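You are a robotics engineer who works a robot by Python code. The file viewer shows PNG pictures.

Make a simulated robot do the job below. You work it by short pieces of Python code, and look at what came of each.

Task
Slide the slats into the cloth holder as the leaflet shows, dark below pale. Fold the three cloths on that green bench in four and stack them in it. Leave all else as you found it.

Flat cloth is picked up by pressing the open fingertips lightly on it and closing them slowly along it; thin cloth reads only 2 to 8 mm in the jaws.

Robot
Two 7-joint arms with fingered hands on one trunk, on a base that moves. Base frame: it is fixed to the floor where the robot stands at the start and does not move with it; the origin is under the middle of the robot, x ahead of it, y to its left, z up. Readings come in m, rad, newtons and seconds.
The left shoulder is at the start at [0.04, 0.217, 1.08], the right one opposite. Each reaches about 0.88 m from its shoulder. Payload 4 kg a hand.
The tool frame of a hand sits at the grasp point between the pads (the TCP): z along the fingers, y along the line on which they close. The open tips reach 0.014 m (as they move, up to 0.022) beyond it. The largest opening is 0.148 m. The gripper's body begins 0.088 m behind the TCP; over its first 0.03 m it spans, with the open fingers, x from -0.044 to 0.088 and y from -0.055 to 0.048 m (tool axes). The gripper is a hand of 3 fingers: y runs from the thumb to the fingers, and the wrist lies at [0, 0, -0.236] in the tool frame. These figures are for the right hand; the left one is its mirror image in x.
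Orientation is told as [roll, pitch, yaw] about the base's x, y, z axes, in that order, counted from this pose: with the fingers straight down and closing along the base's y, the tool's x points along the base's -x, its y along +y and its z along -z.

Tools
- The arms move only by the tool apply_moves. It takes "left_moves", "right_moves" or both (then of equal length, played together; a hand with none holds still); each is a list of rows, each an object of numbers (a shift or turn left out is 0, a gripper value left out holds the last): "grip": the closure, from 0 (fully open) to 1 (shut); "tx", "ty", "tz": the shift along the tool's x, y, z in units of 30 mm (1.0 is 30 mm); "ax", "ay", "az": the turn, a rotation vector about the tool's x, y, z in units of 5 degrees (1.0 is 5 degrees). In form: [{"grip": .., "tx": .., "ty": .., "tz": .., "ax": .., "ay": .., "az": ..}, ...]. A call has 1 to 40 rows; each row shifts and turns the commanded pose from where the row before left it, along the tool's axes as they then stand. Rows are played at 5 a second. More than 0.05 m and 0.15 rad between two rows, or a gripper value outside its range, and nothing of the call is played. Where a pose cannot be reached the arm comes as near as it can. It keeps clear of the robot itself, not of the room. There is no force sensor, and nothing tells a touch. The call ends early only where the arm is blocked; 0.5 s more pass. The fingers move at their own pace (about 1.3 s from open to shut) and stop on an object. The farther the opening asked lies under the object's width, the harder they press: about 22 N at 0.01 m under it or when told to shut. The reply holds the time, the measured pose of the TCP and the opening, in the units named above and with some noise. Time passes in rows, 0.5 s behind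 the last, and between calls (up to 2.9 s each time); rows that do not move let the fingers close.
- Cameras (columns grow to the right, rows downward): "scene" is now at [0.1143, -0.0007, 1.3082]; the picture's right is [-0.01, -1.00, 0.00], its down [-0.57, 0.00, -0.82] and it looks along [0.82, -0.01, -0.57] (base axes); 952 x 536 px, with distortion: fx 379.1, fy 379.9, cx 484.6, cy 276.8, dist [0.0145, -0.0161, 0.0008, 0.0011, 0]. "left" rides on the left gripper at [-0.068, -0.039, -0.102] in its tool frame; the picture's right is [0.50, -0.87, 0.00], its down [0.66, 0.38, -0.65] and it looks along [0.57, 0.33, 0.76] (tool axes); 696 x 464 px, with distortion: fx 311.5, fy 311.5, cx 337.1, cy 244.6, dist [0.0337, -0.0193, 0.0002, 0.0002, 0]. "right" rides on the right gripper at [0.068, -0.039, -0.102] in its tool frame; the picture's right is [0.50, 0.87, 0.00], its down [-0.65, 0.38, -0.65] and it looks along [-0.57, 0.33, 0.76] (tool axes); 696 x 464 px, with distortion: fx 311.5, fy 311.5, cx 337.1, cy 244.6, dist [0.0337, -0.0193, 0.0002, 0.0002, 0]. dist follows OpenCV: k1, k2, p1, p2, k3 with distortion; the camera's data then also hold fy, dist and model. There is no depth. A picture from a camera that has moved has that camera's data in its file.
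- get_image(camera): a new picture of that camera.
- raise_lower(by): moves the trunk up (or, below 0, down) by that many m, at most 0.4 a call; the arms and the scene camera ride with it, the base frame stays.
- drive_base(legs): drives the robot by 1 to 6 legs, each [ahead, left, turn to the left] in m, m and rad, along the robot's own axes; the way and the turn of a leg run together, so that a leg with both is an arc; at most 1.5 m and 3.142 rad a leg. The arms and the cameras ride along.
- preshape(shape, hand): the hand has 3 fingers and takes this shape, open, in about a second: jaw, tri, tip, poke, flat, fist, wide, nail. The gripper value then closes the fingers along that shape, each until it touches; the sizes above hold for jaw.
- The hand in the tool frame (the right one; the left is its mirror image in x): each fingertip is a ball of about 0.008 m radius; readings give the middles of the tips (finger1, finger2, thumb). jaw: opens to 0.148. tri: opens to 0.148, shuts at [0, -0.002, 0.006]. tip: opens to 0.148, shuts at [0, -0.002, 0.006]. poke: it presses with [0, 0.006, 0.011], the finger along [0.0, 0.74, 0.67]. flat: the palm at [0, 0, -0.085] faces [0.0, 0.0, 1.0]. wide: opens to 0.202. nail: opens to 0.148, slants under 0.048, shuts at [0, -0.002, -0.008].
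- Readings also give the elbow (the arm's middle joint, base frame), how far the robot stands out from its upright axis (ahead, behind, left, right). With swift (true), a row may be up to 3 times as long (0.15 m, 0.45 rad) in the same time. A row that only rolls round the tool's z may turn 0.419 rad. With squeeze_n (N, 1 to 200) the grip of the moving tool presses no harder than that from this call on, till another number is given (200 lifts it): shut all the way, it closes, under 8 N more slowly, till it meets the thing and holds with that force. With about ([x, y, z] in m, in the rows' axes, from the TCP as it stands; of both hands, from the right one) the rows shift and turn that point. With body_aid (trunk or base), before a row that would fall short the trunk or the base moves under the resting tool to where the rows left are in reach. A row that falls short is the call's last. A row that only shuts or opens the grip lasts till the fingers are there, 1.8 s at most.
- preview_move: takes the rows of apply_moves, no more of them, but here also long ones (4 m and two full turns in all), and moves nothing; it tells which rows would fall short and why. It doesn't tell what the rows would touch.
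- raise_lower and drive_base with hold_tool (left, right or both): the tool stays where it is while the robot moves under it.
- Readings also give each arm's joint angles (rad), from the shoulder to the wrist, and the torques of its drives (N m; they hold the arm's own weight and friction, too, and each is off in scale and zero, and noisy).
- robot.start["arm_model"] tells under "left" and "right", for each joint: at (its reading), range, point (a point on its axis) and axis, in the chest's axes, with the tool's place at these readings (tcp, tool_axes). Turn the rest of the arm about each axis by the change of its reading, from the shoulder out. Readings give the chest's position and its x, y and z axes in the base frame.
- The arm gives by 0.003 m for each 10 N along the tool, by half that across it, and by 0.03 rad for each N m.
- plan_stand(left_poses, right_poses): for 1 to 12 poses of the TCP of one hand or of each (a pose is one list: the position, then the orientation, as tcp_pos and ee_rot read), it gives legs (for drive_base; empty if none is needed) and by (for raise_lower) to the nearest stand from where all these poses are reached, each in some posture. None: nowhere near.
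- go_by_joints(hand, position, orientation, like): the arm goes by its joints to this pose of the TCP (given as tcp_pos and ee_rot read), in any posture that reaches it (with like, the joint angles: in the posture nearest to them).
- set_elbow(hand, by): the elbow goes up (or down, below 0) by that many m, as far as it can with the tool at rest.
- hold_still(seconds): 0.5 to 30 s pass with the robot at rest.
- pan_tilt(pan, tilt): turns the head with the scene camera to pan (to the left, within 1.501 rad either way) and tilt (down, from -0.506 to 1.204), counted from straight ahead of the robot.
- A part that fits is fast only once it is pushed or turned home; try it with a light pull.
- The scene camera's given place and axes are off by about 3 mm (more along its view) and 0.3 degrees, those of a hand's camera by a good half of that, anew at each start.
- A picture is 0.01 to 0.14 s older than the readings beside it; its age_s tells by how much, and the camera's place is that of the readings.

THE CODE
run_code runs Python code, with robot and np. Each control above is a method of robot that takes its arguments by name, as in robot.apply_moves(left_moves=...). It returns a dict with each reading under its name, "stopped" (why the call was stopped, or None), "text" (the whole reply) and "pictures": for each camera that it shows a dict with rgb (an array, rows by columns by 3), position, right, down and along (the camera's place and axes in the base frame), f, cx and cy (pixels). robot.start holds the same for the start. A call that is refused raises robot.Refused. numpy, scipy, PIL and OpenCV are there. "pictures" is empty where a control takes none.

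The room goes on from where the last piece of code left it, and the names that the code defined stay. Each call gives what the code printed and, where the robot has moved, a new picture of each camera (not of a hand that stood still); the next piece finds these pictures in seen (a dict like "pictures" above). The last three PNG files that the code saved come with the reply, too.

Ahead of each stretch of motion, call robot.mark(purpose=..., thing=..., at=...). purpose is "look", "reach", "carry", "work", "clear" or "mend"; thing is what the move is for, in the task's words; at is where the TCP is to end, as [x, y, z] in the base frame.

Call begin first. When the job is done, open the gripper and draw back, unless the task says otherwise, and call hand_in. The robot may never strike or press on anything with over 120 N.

Request:
begin()

```text
The code runs in /workdir/runs/start0.
t: 0.0
left_tcp_pos: [0.5084, 0.2046, 0.9739]
left_ee_rot: [0.001, 0.001, 0.001]
left_finger_gap: 0.148
left_shape: jaw
left_fingertips: [[-0.0708, 0.0409, 0.0055], [0.0715, 0.0411, 0.0057], [0.0002, -0.0815, 0.0058]]
left_joint angles: [1.881, 0.674, -1.621, 1.669, -2.025, 2.082, -1.272]
left_joint torques: [18.37, -2.13, 6.79, -2.66, 0.02, -0.06, 0.21]
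left_elbow: [0.3277, 0.4199, 1.1682]
right_tcp_pos: [0.4085, -0.1938, 0.9903]
right_ee_rot: [0.001, 0.002, -0.001]
right_finger_gap: 0.1477
right_shape: jaw
right_fingertips: [[0.0711, 0.0416, 0.0058], [-0.0707, 0.0412, 0.0051], [-0.0004, -0.0816, 0.0057]]
right_joint angles: [1.765, 0.756, -1.309, 2.047, -2.129, 2.346, 2.054]
right_joint torques: [19.87, -2.62, 5.29, -1.59, -0.05, 0.05, 0.02]
right_elbow: [0.318, -0.4452, 1.1414]
trunk travel left (down, up): [-0.25, 0.256]
robot x, y, heading: [-0.0001, 0.0002, -0.004]
stands out: [0.602, 0.276, 0.489, 0.516]
chest position: [0.0041, 0.0006, 1.0799]
chest axes: [[1.0, 0.0, -0.0046], [0.0, 1.0, 0.0001], [0.0046, -0.0001, 1.0]]
head pan, tilt: [-0.007, 0.604]
at 0 s; pictures: scene, right, left
```

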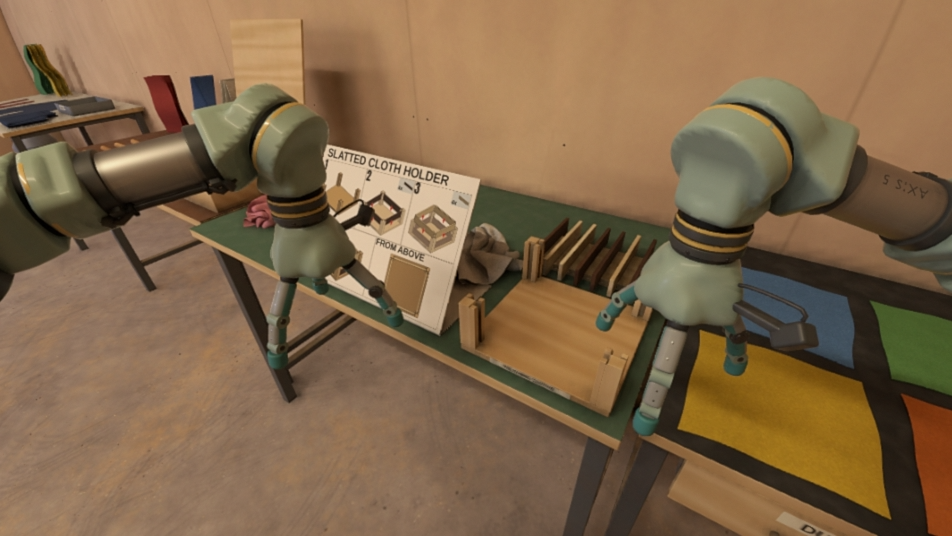

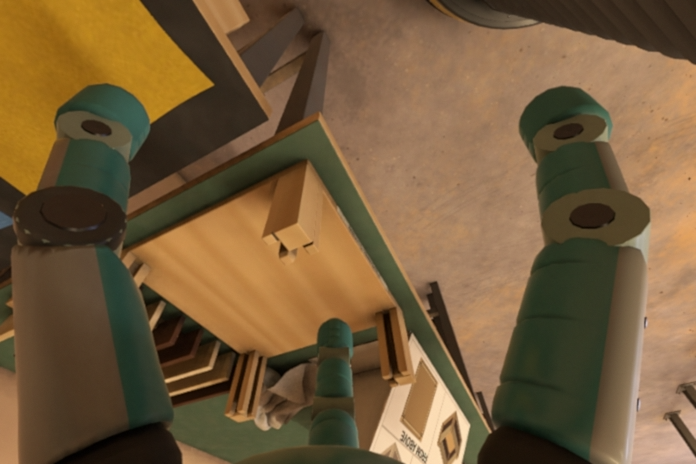

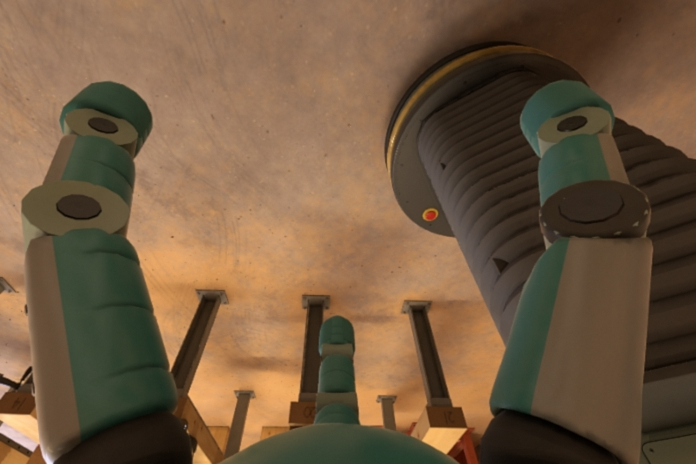

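```python
import cv2, os
from PIL import Image
print(os.getcwd())
st=robot.start
print(st.keys())
for k,v in st['pictures'].items():
    print(k,{a:(b if a!='rgb' else b.shape) for a,b in v.items()})
print(st['arm_model'])
def save(img,name,box=None,s=1):
    im=Image.fromarray(img)
    if box: im=im.crop(box)
    if s!=1: im=im.resize((int(im.width*s),int(im.height*s)),Image.LANCZOS)
    im.save(name)
p=st['pictures']['scene']
save(p['rgb'],'a.png',(300,130,520,350),4)
save(p['rgb'],'b.png',(430,190,700,440),4)
```

```text
/workdir/runs/start0
dict_keys(['stopped', 'text', 't', 'left_tcp_pos', 'left_ee_rot', 'left_finger_gap', 'left_shape', 'left_fingertips', 'left_joint angles', 'left_joint torques', 'left_elbow', 'right_tcp_pos', 'right_ee_rot', 'right_finger_gap', 'right_shape', 'right_fingertips', 'right_joint angles', 'right_joint torques', 'right_elbow', 'trunk travel left (down, up)', 'robot x, y, heading', 'stands out', 'chest position', 'chest axes', 'head pan, tilt', 'pictures', 'arm_model'])
scene {'position': array([ 1.1430e-01, -7.0000e-04,  1.3082e+00]), 'right': array([-0.0068, -1.    ,  0.    ]), 'down': array([-0.5711,  0.0039, -0.8209]), 'along': array([ 0.8208, -0.0056, -0.5711]), 'f': 379.1, 'cx': 484.6, 'cy': 276.8, 'fy': 379.9, 'dist': array([ 0.0145, -0.0161,  0.0008,  0.0011,  0.    ]), 'model': 'radial', 'age_s': 0.026, 'rgb': (536, 952, 3)}
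right {'position': array([ 0.3418, -0.2312,  1.0919]), 'right': array([-5.016e-01,  8.651e-01, -4.000e-04]), 'down': array([0.6551, 0.3802, 0.653 ]), 'along': array([ 0.5649,  0.3273, -0.7574]), 'f': 311.5, 'cx': 337.1, 'cy': 244.6, 'fy': 311.5, 'dist': array([ 0.0337, -0.0193,  0.0002,  0.0002,  0.    ]), 'model': 'radial', 'age_s': 0.026, 'rgb': (464, 696, 3)}
left {'position': array([0.5765, 0.1652, 1.0747]), 'right': array([-0.4999, -0.8661,  0.0014]), 'down': array([-0.6534,  0.3782,  0.6558]), 'along': array([-0.5685,  0.3269, -0.7549]), 'f': 311.5, 'cx': 337.1, 'cy': 244.6, 'fy': 311.5, 'dist': array([ 0.0337, -0.0193,  0.0002,  0.0002,  0.    ]), 'model': 'radial', 'age_s': 0.029, 'rgb': (464, 696, 3)}
{'left': {'at': [1.88181, 0.67352, -1.62141, 1.66853, -2.02388, 2.08183, -1.27304], 'range': [[-1.15192, 2.96706], [-0.40143, 2.56563], [-2.56563, 2.56563], [0.03491, 2.51327], [-2.86234, 2.86234], [-2.86234, 2.86234], [-3.00197, 3.00197]], 'point': [[0.0351, 0.1465, 0.001], [0.0351, 0.2166, 0.001], [0.1165, 0.285, 0.0276], [0.3247, 0.421, 0.0939], [0.3961, 0.3629, 0.1124], [0.4967, 0.2046, 0.1352], [0.4971, 0.2046, 0.0802]], 'axis': [[0.0, -1.0, 0.0001], [-0.3104, 0.0001, 0.9506], [-0.743, -0.6237, -0.2426], [0.28, 0.0395, -0.9592], [-0.5325, 0.8378, -0.1209], [0.2495, 0.8281, 0.5021], [-0.008, 0.0002, 1.0]], 'slides': [False, False, False, False, False, False, False], 'tcp': [0.4985, 0.2046, -0.1005], 'tool_axes': [[-1.0, -0.0007, -0.008], [-0.0007, 1.0, -0.0002], [0.008, -0.0002, -1.0]]}, 'right': {'at': [1.76418, 0.75538, -1.30865, 2.04745, -2.12895, 2.34485, 2.0539], 'range': [[-1.15192, 2.96706], [-0.40143, 2.56563], [-2.56563, 2.56563], [0.03491, 2.51327], [-2.86234, 2.86234], [-2.86234, 2.86234], [-3.00197, 3.00197]], 'point': [[0.0351, -0.1463, 0.001], [0.0351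, -0.2165, 0.001], [0.1133, -0.2916, 0.0167], [0.3138, -0.4457, 0.0648], [0.3592, -0.3708, 0.0985], [0.3978, -0.1934, 0.1506], [0.3982, -0.1934, 0.0956]], 'axis': [[0.0, -1.0, 0.0001], [0.1966, -0.0001, -0.9805], [0.7138, -0.6855, 0.1432], [-0.3641, -0.1886, 0.9121], [0.204, 0.9393, 0.2757], [-0.3985, 0.7667, -0.5033], [0.008, 0.0001, -1.0]], 'slides': [False, False, False, False, False, False, False], 'tcp': [0.3996, -0.1934, -0.0851], 'tool_axes': [[-1.0, -0.0003, -0.008], [-0.0003, 1.0, 0.0001], [0.008, 0.0001, -1.0]]}}
at 0 s; pictures: a.png, b.png
```

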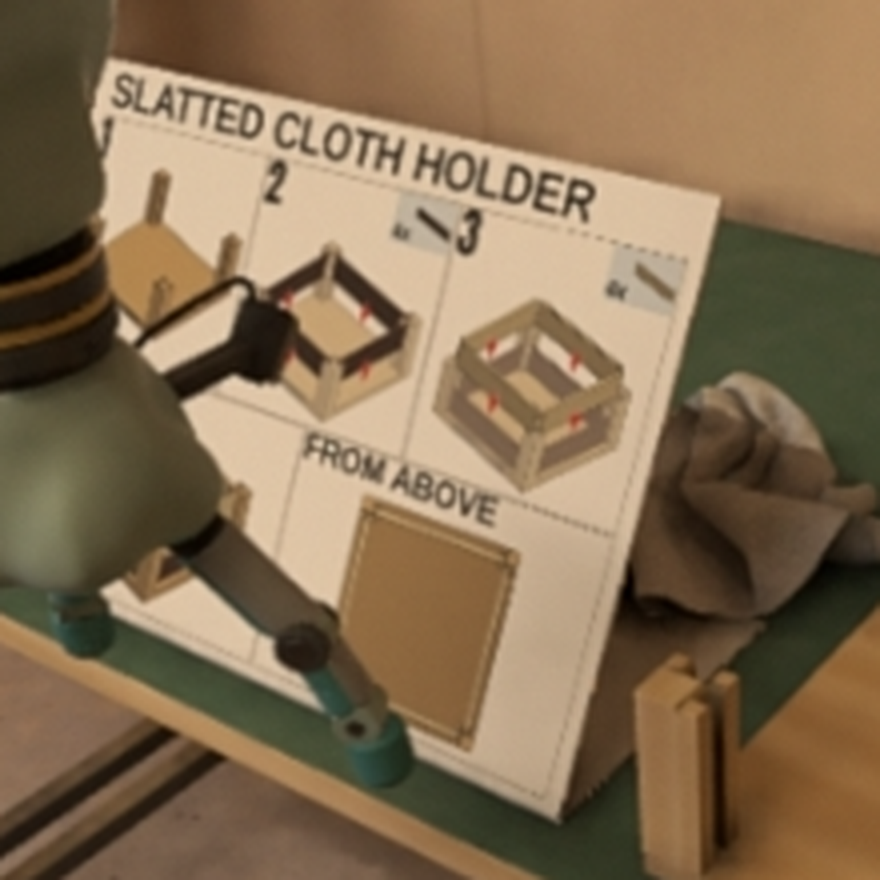

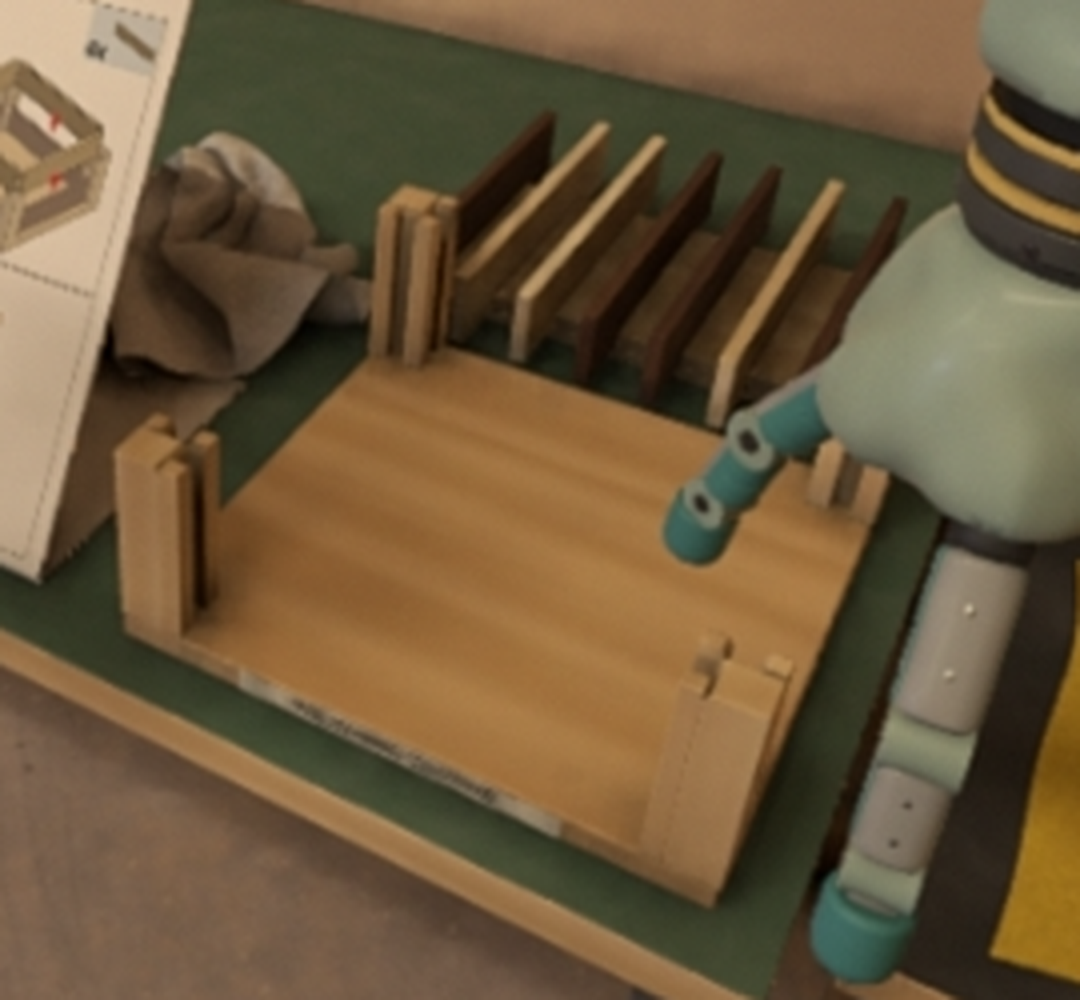

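```python
robot.mark(purpose="look",thing="cloths on the green bench",at=[0.4085,-0.1938,0.9903])
r=robot.pan_tilt(pan=-0.95,tilt=0.55)
pR=robot.get_image(camera="scene")['pictures']['scene']
save(pR['rgb'],'a.png',None,1.6)
r=robot.pan_tilt(pan=0.75,tilt=0.45)
pL=robot.get_image(camera="scene")['pictures']['scene']
save(pL['rgb'],'b.png',None,1.6)
```

```text
at 4 s; pictures: scene, a.png, b.png
```

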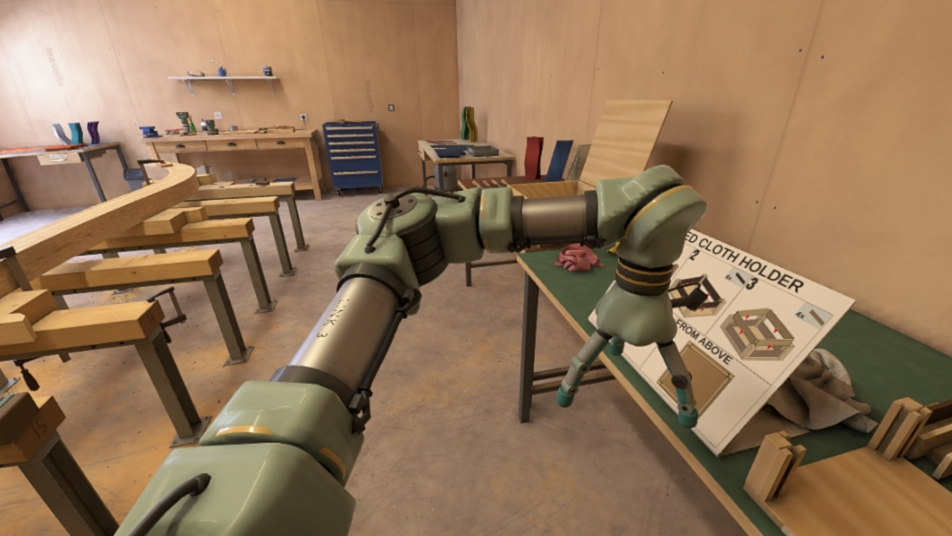

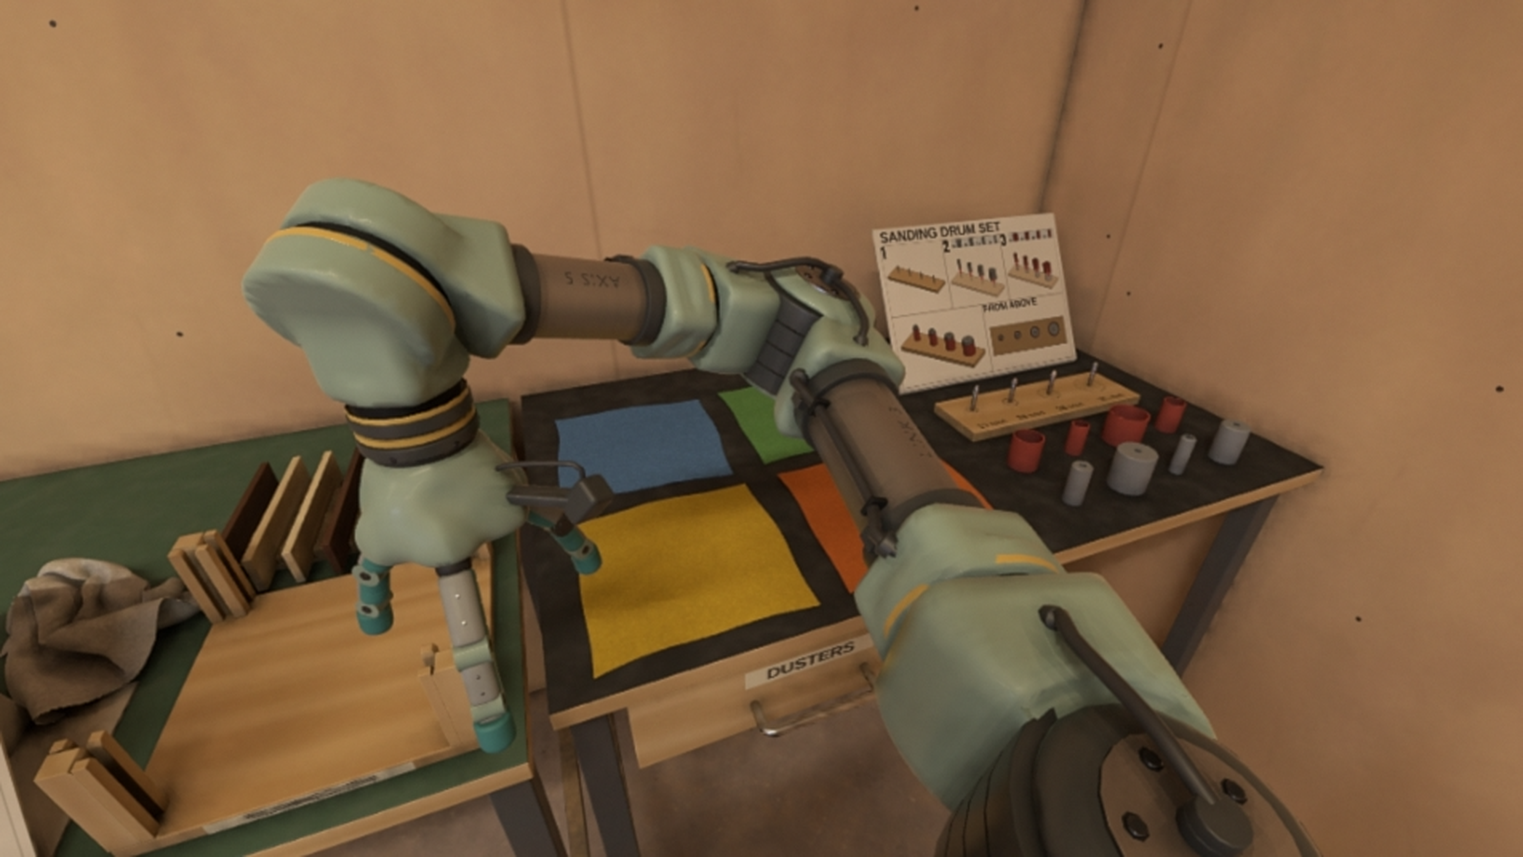

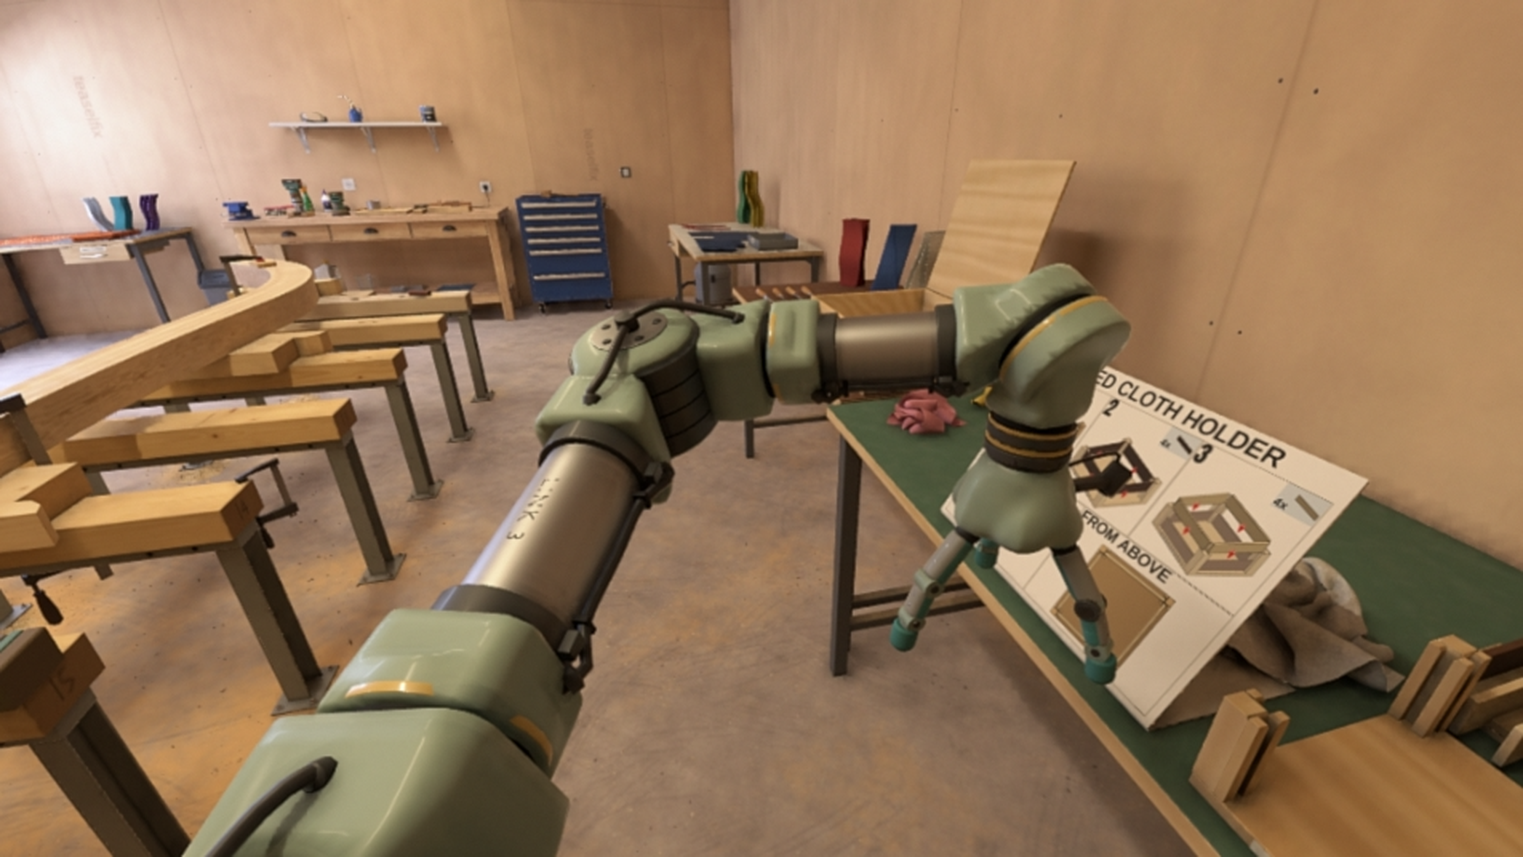

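```python
from scipy.spatial.transform import Rotation as Rot
np.set_printoptions(precision=4,suppress=True,linewidth=160)
def Kd(p):
    K=np.array([[p['f'],0,p['cx']],[0,p.get('fy',p['f']),p['cy']],[0,0,1.]])
    return K,np.array(p.get('dist',np.zeros(5)),float)
def camR(p):
    R=np.array([p['right'],p['down'],p['along']],float).T
    u,s,vt=np.linalg.svd(R); return u@vt
def ray(p,uv):
    K,d=Kd(p)
    n=cv2.undistortPoints(np.array(uv,float).reshape(-1,1,2),K,d).reshape(-1,2)
    v=np.c_[n,np.ones(len(n))]@camR(p).T
    v/=np.linalg.norm(v,axis=1)[:,None]
    return v[0] if np.ndim(uv)==1 else v
def onz(p,uv,z):
    v=ray(p,uv); o=np.array(p['position'])
    if v.ndim==1: return o+v*(z-o[2])/v[2]
    return o+v*((z-o[2])/v[:,2])[:,None]
def proj(p,X):
    K,d=Kd(p); X=np.array(X,float)
    c=(X.reshape(-1,3)-p['position'])@camR(p)
    uv,_=cv2.projectPoints(c,np.zeros(3),np.zeros(3),K,d)
    uv=uv.reshape(-1,2)
    return uv[0] if X.ndim==1 else uv
def tri(*obs):
    A=np.zeros((3,3));b=np.zeros(3)
    for p,uv in obs:
        v=ray(p,uv);M=np.eye(3)-np.outer(v,v);A+=M;b+=M@p['position']
    X=np.linalg.solve(A,b)
    return X,[np.round(proj(p,X)-uv,1) for p,uv in obs]
p0=st['pictures']['scene'];h0=st['pictures']['right']
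save(p0['rgb'],'a.png',(560,330,680,470),7)
save(h0['rgb'],'b.png',(100,90,440,440),3)
print(tri((p0,(619,440)),(h0,(320,113))))
```

```text
(array([ 0.4314, -0.1973,  0.7996]), [array([-0.1, -0.2]), array([-0. , -0.3])])
at 4 s; pictures: a.png, b.png
```

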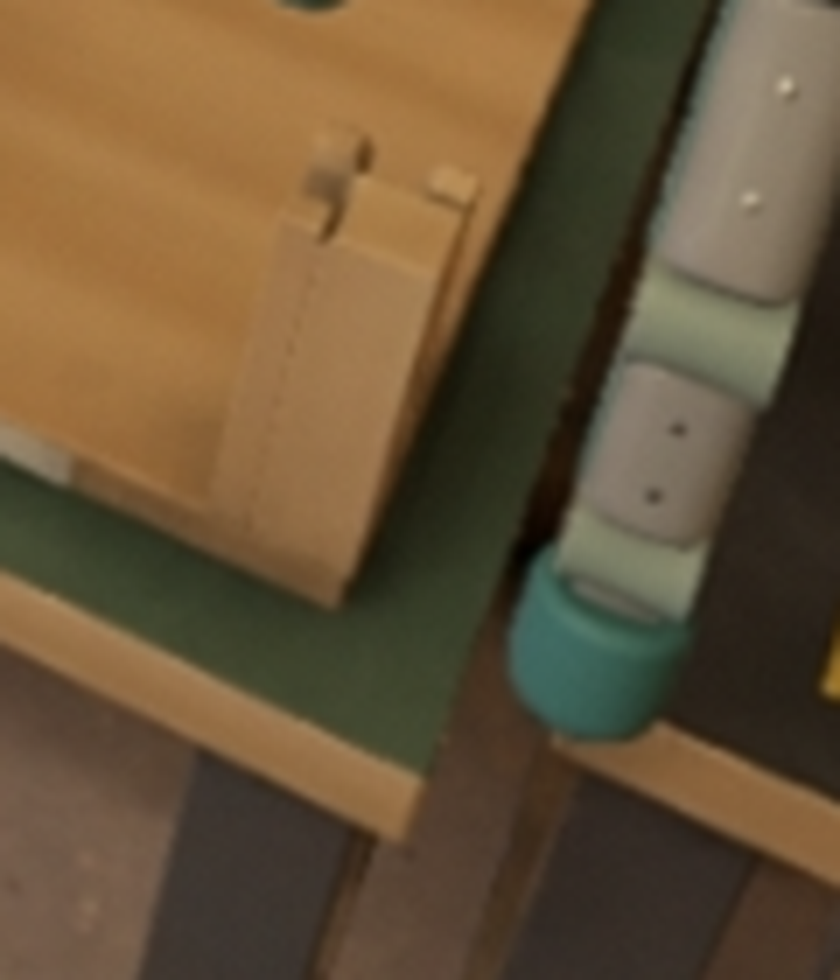

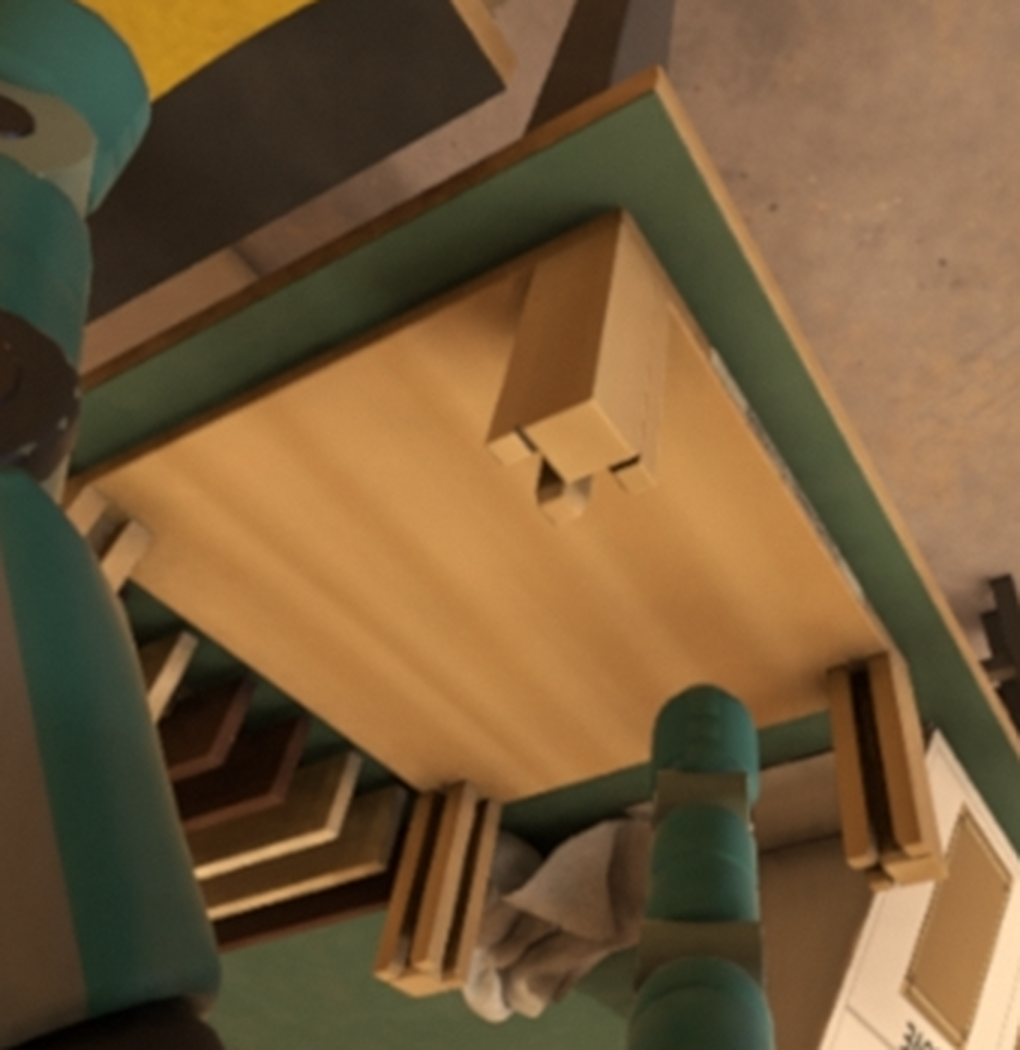

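```python
def cv_(box,s): return lambda x,y:(box[0]+x/s-0.5,box[1]+y/s-0.5)
A=cv_((560,330),7);B=cv_((100,90),3)
print('bench corner',tri((p0,A(425,778)),(h0,B(657,91))))
print('holder corner bottom',tri((p0,A(338,608)),(h0,B(622,210))))
print('post top outer',tri((p0,A(430,277)),(h0,B(594,400))))
print('post top inner',tri((p0,A(360,176)),(h0,B(566,484))))
zb=0.815
for nm,p,uv in [('fr',p0,A(425,778)),('fl',p0,(190,230)),('fl',pL,(830/1.6,405/1.6)),('mid',p0,(440,350)),('back',p0,(485,185)),('back',p0,(660,225)),('br',pR,(512/1.6,400/1.6)),('back',pL,(1500/1.6,555/1.6)),('pink',pL,(925/1.6,425/1.6)),('yellow',pL,(985/1.6,400/1.6)),('grey',p0,(485,262))]:
    print(nm,onz(p,uv,zb))
```

```text
bench corner (array([ 0.434 , -0.1975,  0.7997]), [array([-1.7, -2.5]), array([-0.1, -4.6])])
holder corner bottom (array([ 0.472 , -0.1897,  0.8033]), [array([-1.3, -2.5]), array([ 0.3, -4.1])])
post top outer (array([ 0.4704, -0.1889,  0.9098]), [array([-0.6, -2.2]), array([ 1. , -4.1])])
post top inner (array([ 0.4979, -0.1833,  0.9096]), [array([-0.4, -2.5]), array([ 1.5, -4.3])])
fr [ 0.4205 -0.1928  0.815 ]
fl [1.0559 0.8089 0.815 ]
fl [1.0756 0.8176 0.815 ]
mid [0.5957 0.0756 0.815 ]
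back [ 1.3828 -0.0107  0.815 ]
back [ 1.0756 -0.5021  0.815 ]
br [ 1.0035 -0.5738  0.815 ]
back [ 1.2793 -0.2064  0.815 ]
pink [1.1222 0.6095 0.815 ]
yellow [1.3316 0.582  0.815 ]
grey [ 0.8856 -0.0069  0.815 ]
at 4 s; pictures: none, as the robot has not moved
```

```python
zb=0.80
O=onz(p0,A(425,778),zb); FL=onz(p0,(190,230),zb); FL2=onz(pL,(830/1.6,405/1.6),zb)
print(O,FL,FL2)
d=(FL+FL2)/2-O; th=np.arctan2(d[1],d[0])-np.pi/2; print(np.degrees(th),np.linalg.norm(d))
Rb=Rot.from_euler('z',th).as_matrix(); O0=np.array([O[0],O[1],0])
def W(q): return np.array(q,float)@Rb.T+O0
def Bn(X): return (np.array(X,float)-O0)@Rb
def topview(p,z,a0,a1,b0,b1,res=0.001,grid=0.1):
    a=np.arange(a1,a0,-res);b=np.arange(b1,b0,-res)
    AA,BB=np.meshgrid(a,b,indexing='ij')
    X=W(np.c_[AA.ravel(),BB.ravel(),np.full(AA.size,z)])
    K,dd=Kd(p);c=(X-p['position'])@camR(p)
    x=c[:,0]/c[:,2];y=c[:,1]/c[:,2];r2=x*x+y*y
    f=1+dd[0]*r2+dd[1]*r2*r2
    u=K[0,0]*(x*f+2*dd[2]*x*y+dd[3]*(r2+2*x*x))+K[0,2];v=K[1,1]*(y*f+dd[2]*(r2+2*y*y)+2*dd[3]*x*y)+K[1,2]
    bad=(c[:,2]<0.01)|(r2>3);u[bad]=-10
    im=cv2.remap(p['rgb'],u.reshape(AA.shape).astype(np.float32),v.reshape(AA.shape).astype(np.float32),cv2.INTER_CUBIC)
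    if grid:
        ov=im.copy()
        for g in np.arange(np.ceil(a0/grid)*grid,a1,grid):
            i=int(round((a1-g)/res));cv2.line(ov,(0,i),(im.shape[1],i),(255,255,255),1)
        for g in np.arange(np.ceil(b0/grid)*grid,b1,grid):
            j=int(round((b1-g)/res));cv2.line(ov,(j,0),(j,im.shape[0]),(255,255,255),1)
        im=cv2.addWeighted(im,0.75,ov,0.25,0)
        for g in np.arange(np.ceil(a0/grid)*grid,a1,grid):
            i=int(round((a1-g)/res));cv2.putText(im,'%.2f'%g,(2,i-2),0,0.4,(0,255,255),1)
        for g in np.arange(np.ceil(b0/grid)*grid,b1,grid):
            j=int(round((b1-g)/res));cv2.putText(im,'%.2f'%g,(j+2,12),0,0.4,(0,255,255),1)
    return im
save(topview(p0,zb,-0.1,0.8,-0.2,1.35,0.0012),'a.png')
save(topview(pL,zb,-0.1,0.8,-0.2,1.35,0.0012),'b.png')
save(topview(st['pictures']['left'],0.1,-0.9,0.3,-0.6,0.8,0.0015),'c.png')
print(Bn([0,0,0]))
```

```text
[ 0.4299 -0.1987  0.8   ] [1.0846 0.8335 0.8   ] [1.1047 0.8399 0.8   ]
-32.70130131313866 1.2304462145677653
[-0.4691 -0.065   0.    ]
at 4 s; pictures: a.png, b.png, c.png
```

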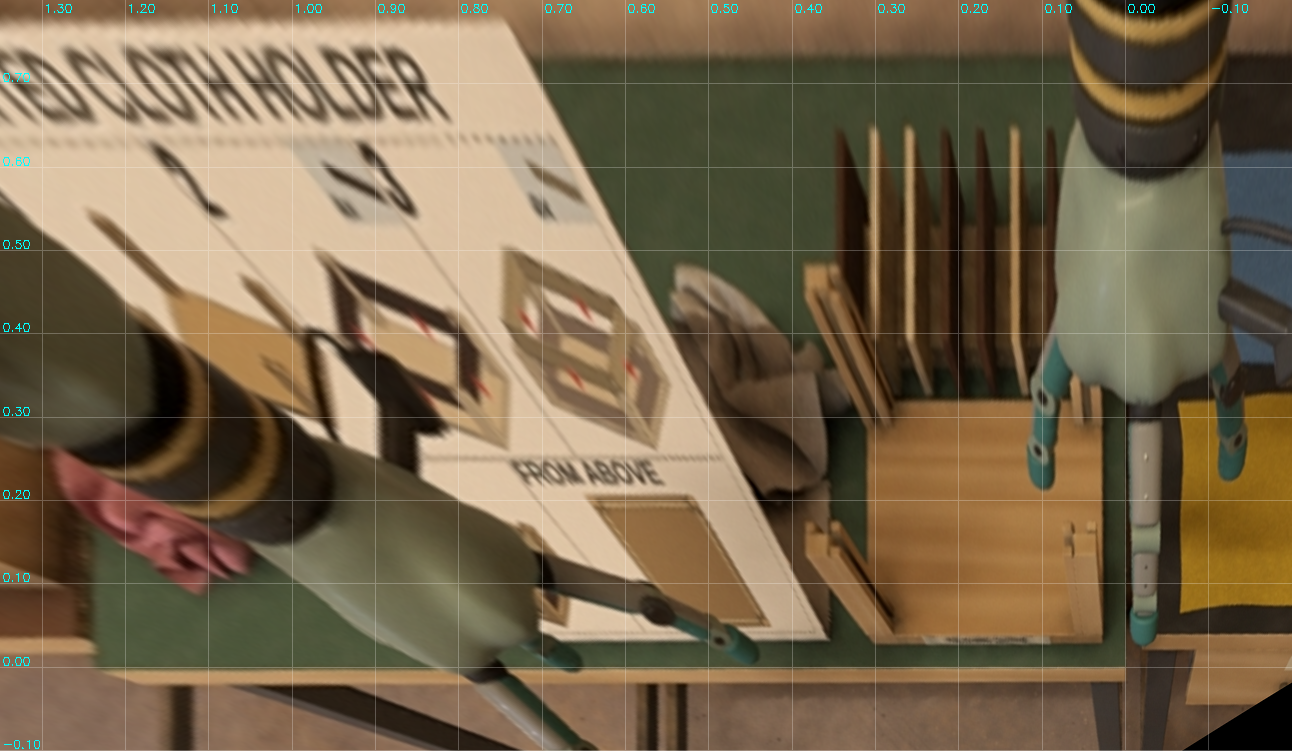

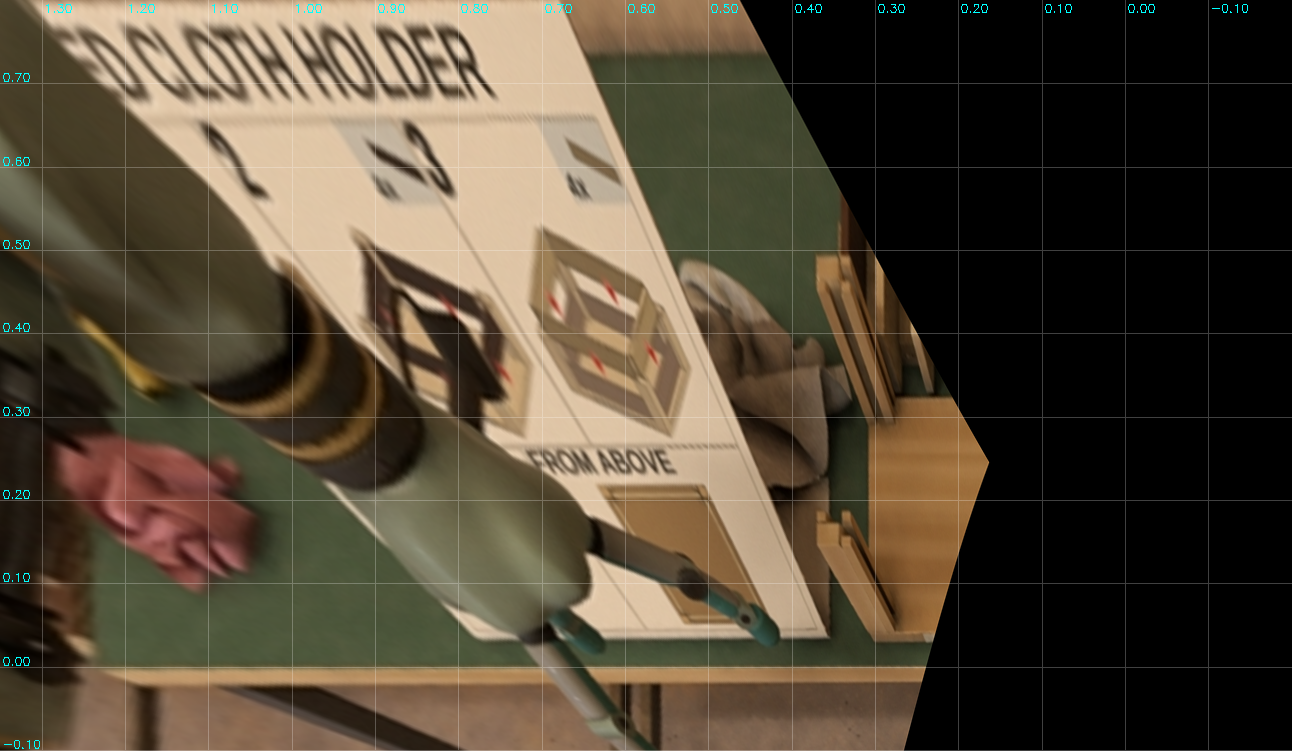

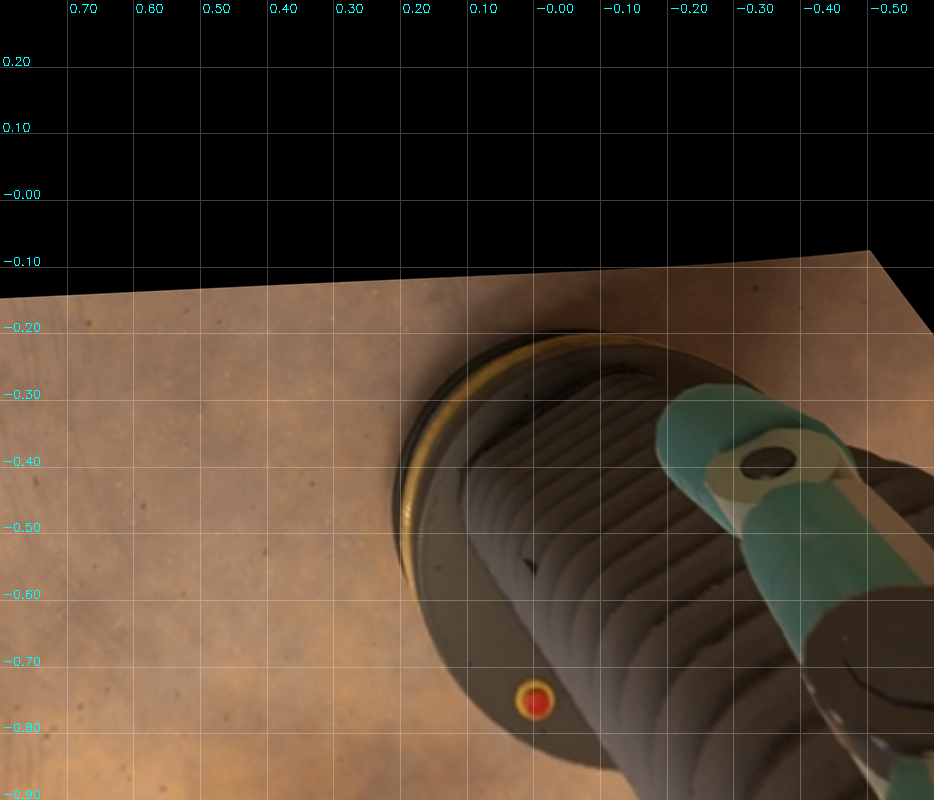

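```python
import time
def onplane(p,uv,n,d):  # bench-frame plane n.q=d
    v=ray(p,uv)@Rb;o=Bn(p['position']);n=np.array(n,float)
    return o+v*(d-o@n)/(v@n)
print('leaflet br',Bn(onz(p0,(439.5,334.5),zb)))
print('leaflet tr',onplane(p0,(479.5,179),[0,1,0],0.355),onplane(pL,(1367/1.6,481/1.6),[0,1,0],0.355))
print([Bn(x) for x in tri((p0,(479.5,179)),(pL,(1367/1.6,481/1.6)))[:1]])
# arm model
AM=st['arm_model']
def fk(hand,q,full=False):
    m=AM[hand];R=np.eye(3);t=np.zeros(3);pts=[];axs=[]
    for i in range(7):
        a=R@np.array(m['axis'][i]);a/=np.linalg.norm(a);pt=R@np.array(m['point'][i])+t
        pts.append(pt);axs.append(a)
        Ri=Rot.from_rotvec(a*(q[i]-m['at'][i])).as_matrix()
        R=Ri@R;t=Ri@(t-pt)+pt
    T=R@np.array(m['tcp'])+t;Rt=R@np.array(m['tool_axes']).T
    return (T,Rt,np.array(pts),np.array(axs)) if full else (T,Rt)
def ik(hand,T,Rt,q0,it=100):
    q=np.array(q0,float);rg=np.array(AM[hand]['range'])
    for k in range(it):
        t,R,pts,axs=fk(hand,q,True)
        e=np.r_[T-t,0.3*Rot.from_matrix(Rt@R.T).as_rotvec()]
        if np.linalg.norm(e)<2e-4: break
        J=np.r_[np.cross(axs,t-pts).T,0.3*axs.T]
        free=np.ones(7)
        for _ in range(2):
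            Jf=J*free
            dq=Jf.T@np.linalg.solve(Jf@Jf.T+1e-4*np.eye(6),e)
            hit=((q+dq<rg[:,0]+0.03)&(dq<0))|((q+dq>rg[:,1]-0.03)&(dq>0))
            if not hit.any():break
            free[hit]=0
        s=min(1,0.3/max(abs(dq).max(),1e-9));q=np.clip(q+dq*s,rg[:,0]+0.02,rg[:,1]-0.02)
    return q,np.linalg.norm(e)
for h in('left','right'):
    q=np.array(AM[h]['at']).copy()
    for e in (0.035,0.2,0.4,0.8,1.2,2.0,2.5):
        q[3]=e;t,R,pts,axs=fk(h,q,True);print(h,e,np.linalg.norm(pts[5]-pts[1]))
```

```text
leaflet br [0.0343 0.3562 0.8   ]
leaflet tr [0.1778 0.355  1.064 ] [0.1804 0.355  1.063 ]
[array([0.1671, 0.348 , 1.0687])]
left 0.035 0.6440379416123941
left 0.2 0.6459284157339183
left 0.4 0.6424371225357621
left 0.8 0.6166584237675322
left 1.2 0.5668391500315498
left 2.0 0.4047522913815942
left 2.5 0.2727031338735623
right 0.035 0.6439480597657976
right 0.2 0.6458454588042047
right 0.4 0.6423635219924378
right 0.8 0.6166063349301939
right 1.2 0.5668116481703626
right 2.0 0.4047803028510987
right 2.5 0.2727692250713615
at 4 s; pictures: none, as the robot has not moved
```

```python
R0=np.diag([-1.,1,-1])
def rpy2R(e): return Rot.from_euler('xyz',e).as_matrix()@R0
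def R2rpy(R): return Rot.from_matrix(R@R0.T).as_euler('xyz')
def Rz(d): return Rot.from_euler('z',d,degrees=True).as_matrix()
def Ry(d): return Rot.from_euler('y',d,degrees=True).as_matrix()
def Rx(d): return Rot.from_euler('x',d,degrees=True).as_matrix()
def ori(yaw=0,pitch=0,roll=0):  # bench frame; pitch>0: fingers lean forward (along yaw)
    return Rz(yaw)@Ry(-pitch)@Rx(roll)@R0
def interp(P0,P1,n):
    rv=Rot.from_matrix(P0[1].T@P1[1]).as_rotvec()
    return [(P0[0]+(P1[0]-P0[0])*k/n,P0[1]@Rot.from_rotvec(rv*k/n).as_matrix()) for k in range(1,n+1)]
def margin(hand,q):
    rg=np.array(AM[hand]['range']);return np.minimum(q-rg[:,0],rg[:,1]-q)
def test(hand,stand,poses,q0,n=6):
    Rc=Rz(stand[3]);c=np.array(stand[:3]);q=np.array(q0);out=[]
    t,R=fk(hand,q);cur=(Rc@t+c,Rc@R)
    for P in poses:
        P=(np.array(P[0],float),P[1]);w=0
        for T,R in interp(cur,P,n):
            q,e=ik(hand,Rc.T@(T-c),Rc.T@R,q,30);w=max(w,e)
        cur=P;out.append((w,q.copy()))
    return out
def seq(pf):
    return [('pickL',([0.45,0.31,0.84],ori(0,25))),('up',([0.45,0.31,0.96],ori(0,25))),('right',([0.17,0.044,0.96],ori(0,25))),('right',([0.17,0.044,0.845],ori(0,25))),
    ('pick',([0.45,0.19,0.84],ori(0,15))),('left',([0.17,0.296,0.96],ori(0,15))),('left',([0.17,0.296,0.845],ori(0,15))),
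    ('pick',([0.45,0.15,0.84],ori(0,20))),('back',([0.296,0.17,0.96],ori(90,20))),('back',([0.296,0.17,0.845],ori(90,20))),
    ('pick',([0.45,0.08,0.84],ori(0,20))),('front',([0.044,0.17,0.96],ori(pf,20))),('front',([0.044,0.17,0.845],ori(pf,20)))]
for stand in [(-0.26,0.30,1.15,0),(-0.25,0.25,1.18,0)]:
  for pf in(90,-90):
    s=seq(pf);o=test('right',stand,[x[1] for x in s],AM['right']['at'])
    print(stand,pf)
    for (nm,_),(w,q) in list(zip(s,o))[(0 if pf==90 else -2):]: print('  ',nm,round(w,4),q.round(2))
```

```text
(-0.26, 0.3, 1.15, 0) 90
   pickL 0.0001 [ 1.33 -0.08 -1.37  0.69 -2.62  1.45  1.97]
   up 0.0 [ 1.54 -0.05 -1.37  0.78 -2.56  1.66  1.89]
   right 0.0001 [ 1.46  1.05 -1.35  2.41 -2.57  1.95  2.26]
   right 0.0 [ 1.18  1.04 -1.46  2.36 -2.83  1.73  2.38]
   pick 0.0002 [ 1.38  0.11 -1.39  0.66 -2.4   1.54  1.68]
   left 0.0001 [ 1.56  0.25 -1.43  2.03 -2.54  2.17  2.55]
   left 0.0 [ 1.34  0.26 -1.57  2.   -2.73  2.02  2.62]
   pick 0.0001 [ 1.36  0.28 -1.41  0.91 -2.43  1.48  1.81]
   back 0.0001 [ 1.57  0.61 -1.47  1.46 -1.86  1.69  0.34]
   back 0.0 [ 1.36  0.59 -1.49  1.43 -1.93  1.49  0.36]
   pick 0.0001 [ 1.35  0.41 -1.4   0.95 -2.38  1.45  1.72]
   front 0.0357 [ 1.56  0.88 -1.42  2.34 -1.84  1.6   0.97]
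   front 0.0368 [ 1.29  0.92 -1.61  2.47 -2.27  1.41  1.16]
(-0.26, 0.3, 1.15, 0) -90
   front 0.2146 [ 1.23  0.68 -1.15  1.98 -2.84  2.62  2.89]
   front 0.2096 [ 1.03  0.69 -1.1   1.98 -2.84  2.62  2.89]
(-0.25, 0.25, 1.18, 0) 90
   pickL 0.0002 [ 1.3  -0.27 -1.34  0.41 -2.61  1.32  1.96]
   up 0.0 [ 1.49 -0.18 -1.37  0.65 -2.59  1.6   1.93]
   right 0.0001 [ 1.43  0.89 -1.43  2.45 -2.71  2.01  2.42]
   right 0.0019 [ 1.64  0.78 -2.19  2.36 -2.82  1.44  2.98]
   pick 0.0001 [ 1.47 -0.02 -1.95  0.58 -1.81  1.27  1.85]
   left 0.0001 [ 1.74  0.11 -1.73  1.95 -2.26  1.74  2.89]
   left 0.0 [ 1.5   0.09 -1.86  1.89 -2.49  1.66  2.96]
   pick 0.0001 [ 1.44  0.18 -1.78  0.89 -2.12  1.25  2.04]
   back 0.0002 [ 1.68  0.52 -1.76  1.51 -1.64  1.38  0.53]
   back 0.0 [ 1.47  0.49 -1.79  1.44 -1.71  1.19  0.54]
   pick 0.0002 [ 1.45  0.33 -1.79  0.97 -2.09  1.21  1.98]
   front 0.035 [ 1.81  0.68 -1.87  2.37 -1.81  1.17  1.3 ]
   front 0.0345 [ 1.5   0.68 -2.    2.44 -2.4   1.15  1.56]
(-0.25, 0.25, 1.18, 0) -90
   front 0.2267 [ 1.22  0.47 -1.23  1.82 -2.84  2.59  2.95]
   front 0.222 [ 1.11  0.38 -1.31  1.64 -2.84  2.59  2.95]
at 4 s; pictures: none, as the robot has not moved
```

```python
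LAST={}
def upd(r):
    for k,v in r.items():
        if k not in('pictures','text'): LAST[k]=v
    return r
def snap(cam):
    r=upd(robot.get_image(camera=cam));p=r['pictures'][cam]
    p['read']={k:v for k,v in r.items() if k not in('pictures','text')}
    return p
def poseW(hand,r=None):
    r=r or LAST
    return np.array(r[hand+'_tcp_pos'],float),rpy2R(r[hand+'_ee_rot'])
def pose(hand,r=None):
    T,R=poseW(hand,r);return Bn(T),Rb.T@R
def show(hand):
    T,R=pose(hand);print(hand,T,np.degrees(R2rpy(R)).round(2),'gap',LAST[hand+'_finger_gap'],'q',np.round(LAST[hand+'_joint angles'],2))
def base():
    x,y,h=LAST['robot x, y, heading'];q=Bn([x,y,0]);return np.array([q[0],q[1],h-th])
def torows(P0,Ps,grips=None):
    rows=[];T,R=P0
    for i,(T1,R1) in enumerate(Ps):
        d=R.T@(T1-T)/0.03;a=np.degrees(Rot.from_matrix(R.T@R1).as_rotvec())/5
        row=dict(tx=d[0],ty=d[1],tz=d[2],ax=a[0],ay=a[1],az=a[2])
        if grips is not None and grips[i] is not None: row['grip']=float(np.clip(grips[i],0,1))
        rows.append({k:float(v) for k,v in row.items()});T,R=T1,R1
    return rows
def plan(P0,wps,g0=None):
    # wps: (T,R or None,dict(v=m/row,w=rad/row,n=rows,g=grip at end))
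    Ps=[];gs=[];cur=P0;g=g0
    for wp in wps:
        T=cur[0] if wp[0] is None else np.array(wp[0],float);R=cur[1] if len(wp)<2 or wp[1] is None else wp[1];o=wp[2] if len(wp)>2 else {}
        ang=np.linalg.norm(Rot.from_matrix(cur[1].T@R).as_rotvec())
        n=o.get('n') or max(1,int(np.ceil(max(np.linalg.norm(T-cur[0])/o.get('v',0.04),ang/o.get('w',0.13)))))
        Ps+=interp(cur,(T,R),n)
        if 'g' in o:
            gs+=list(np.linspace(g,o['g'],n+1)[1:]) if (g is not None and o.get('ramp',True)) else [o['g']]*n
            g=o['g']
        else: gs+=[None]*n
        cur=(T,R)
    return Ps,gs,g
GR={'left':0.,'right':0.}
def build(left=None,right=None):
    out={};gE={}
    for h,w in(('left',left),('right',right)):
        if w is None: continue
        P0=pose(h);Ps,gs,g=plan(P0,w,GR[h]);out[h+'_moves']=torows(P0,Ps,gs);gE[h]=g
    n=max(len(v) for v in out.values())
    for v in out.values(): v+=[{'tx':0.}]*(n-len(v))
    return out,gE,n
def prev(left=None,right=None):
    out,_,n=build(left,right);r=robot.preview_move(**out);print(n,'rows:',r['text'][:900]);return r
def go(left=None,right=None,**kw):
    out,gE,n=build(left,right)
    for i in range(0,n,40):
        r=upd(robot.apply_moves(**{k:v[i:i+40] for k,v in out.items()},**kw))
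        if r['stopped']: print('STOPPED',r['stopped']);break
    GR.update(gE)
    for h in gE: show(h)
    return r
def leg_to(a,b,hd=0):
    c=base();dth=np.radians(hd)-c[2]
    d=np.array([[np.cos(c[2]),np.sin(c[2])],[-np.sin(c[2]),np.cos(c[2])]])@(np.array([a,b])-c[:2])
    if abs(dth)>1e-4:
        V=np.array([[np.sin(dth),-(1-np.cos(dth))],[1-np.cos(dth),np.sin(dth)]])/dth;d=np.linalg.solve(V,d)
    return [float(d[0]),float(d[1]),float(dth)]
def mark(p,t,q): robot.mark(purpose=p,thing=t,at=[float(x) for x in W(q)])
r=robot.get_image(camera='right');print(r['text']);upd(r)
Tl=Bn([0.20,0.43,0.975])
prev(left=[(Tl,None)])
print(base(),leg_to(-0.24,0.32))
```

```text
taken
Traceback (most recent call last):
  File "code8", line 52, in prev
    out,_,n=build(left,right);r=robot.preview_move(**out);print(n,'rows:',r['text'][:900]);return r
            ~~~~~^^^^^^^^^^^^
  File "code8", line 47, in build
    P0=pose(h);Ps,gs,g=plan(P0,w,GR[h]);out[h+'_moves']=torows(P0,Ps,gs);gE[h]=g
  File "code8", line 15, in pose
    T,R=poseW(hand,r);return Bn(T),Rb.T@R
        ~~~~~^^^^^^^^
  File "code8", line 13, in poseW
    return np.array(r[hand+'_tcp_pos'],float),rpy2R(r[hand+'_ee_rot'])
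                    ~^^^^^^^^^^^^^^^^^
KeyError: 'left_tcp_pos'
at 4 s; pictures: none, as the robot has not moved
```

```python
print(r.keys())
upd({k:v for k,v in st.items() if k!='arm_model'})
def snap(cam):
    p=robot.get_image(camera=cam)['pictures'][cam];p['read']=dict(LAST);return p
Tl=Bn([0.20,0.43,0.975])
x=prev(left=[(Tl,None)]);print(x.keys())
print(base(),leg_to(-0.24,0.32))
ps=[snap('right') for i in range(5)]
for p in ps: print(p['position'],p['along'],p['right'])
```

```text
dict_keys(['stopped', 'text', 'taken', 'pictures'])
10 rows: every row is in reach
left fingertips at the last pose, as now bent (base frame): [[0.269, 0.471, 0.97], [0.127, 0.471, 0.97], [0.198, 0.348, 0.97]]
dict_keys(['stopped', 'text', 'every row is in reach', 'left fingertips at the last pose, as now bent (base frame)', 'pictures'])
[-0.4693 -0.0649  0.5667] [0.33216266563563956, 0.30960489036048766, -0.5667453776010147]
[ 0.3421 -0.2313  1.0918] [ 0.5642  0.3272 -0.758 ] [-0.5015  0.8652  0.0001]
[ 0.3421 -0.2313  1.0918] [ 0.5642  0.3272 -0.758 ] [-0.5015  0.8652  0.0001]
[ 0.3421 -0.2313  1.0918] [ 0.5642  0.3272 -0.758 ] [-0.5015  0.8652  0.0001]
[ 0.3421 -0.2313  1.0918] [ 0.5642  0.3272 -0.758 ] [-0.5015  0.8652  0.0001]
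[ 0.3421 -0.2313  1.0918] [ 0.5642  0.3272 -0.758 ] [-0.5015  0.8652  0.0001]
at 4 s; pictures: scene
```

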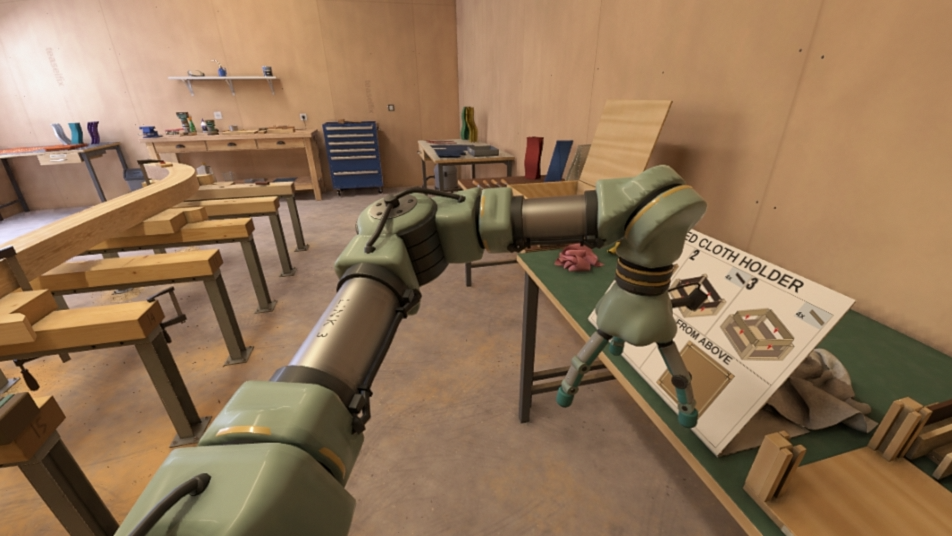

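```python
mark("clear","left hand away from the leaflet",Tl)
go(left=[(Tl,None,dict(v=0.045))])
p1=snap('scene')
mark("reach","slats",[0.17,0.13,0.99])
upd(robot.pan_tilt(pan=-0.25,tilt=0.8))
p2=snap('scene')
r=upd(robot.drive_base(legs=[leg_to(-0.24,0.32)]));print(r['stopped'],base())
p3=snap('scene');h3=snap('right');show('right');show('left')
save(p1['rgb'],'a.png',(480,180,952,536),2.5)
```

```text
left [-0.5365  0.4059  0.9746] [ 0.06  0.06 32.76] gap 0.148 q [ 2.09  1.75 -1.41  2.42 -2.4   2.88 -2.1 ]
None [-0.2366  0.3195 -0.0013]
right [0.1713 0.1275 0.9894] [-0.06  0.17 -0.13] gap 0.1477 q [ 1.76  0.75 -1.31  2.04 -2.13  2.34  2.05]
left [-0.04    0.7526  0.9742] [-0.17  0.17 -0.01] gap 0.148 q [ 2.09  1.74 -1.41  2.42 -2.4   2.88 -2.1 ]
at 12 s; pictures: scene, right, left, a.png
```

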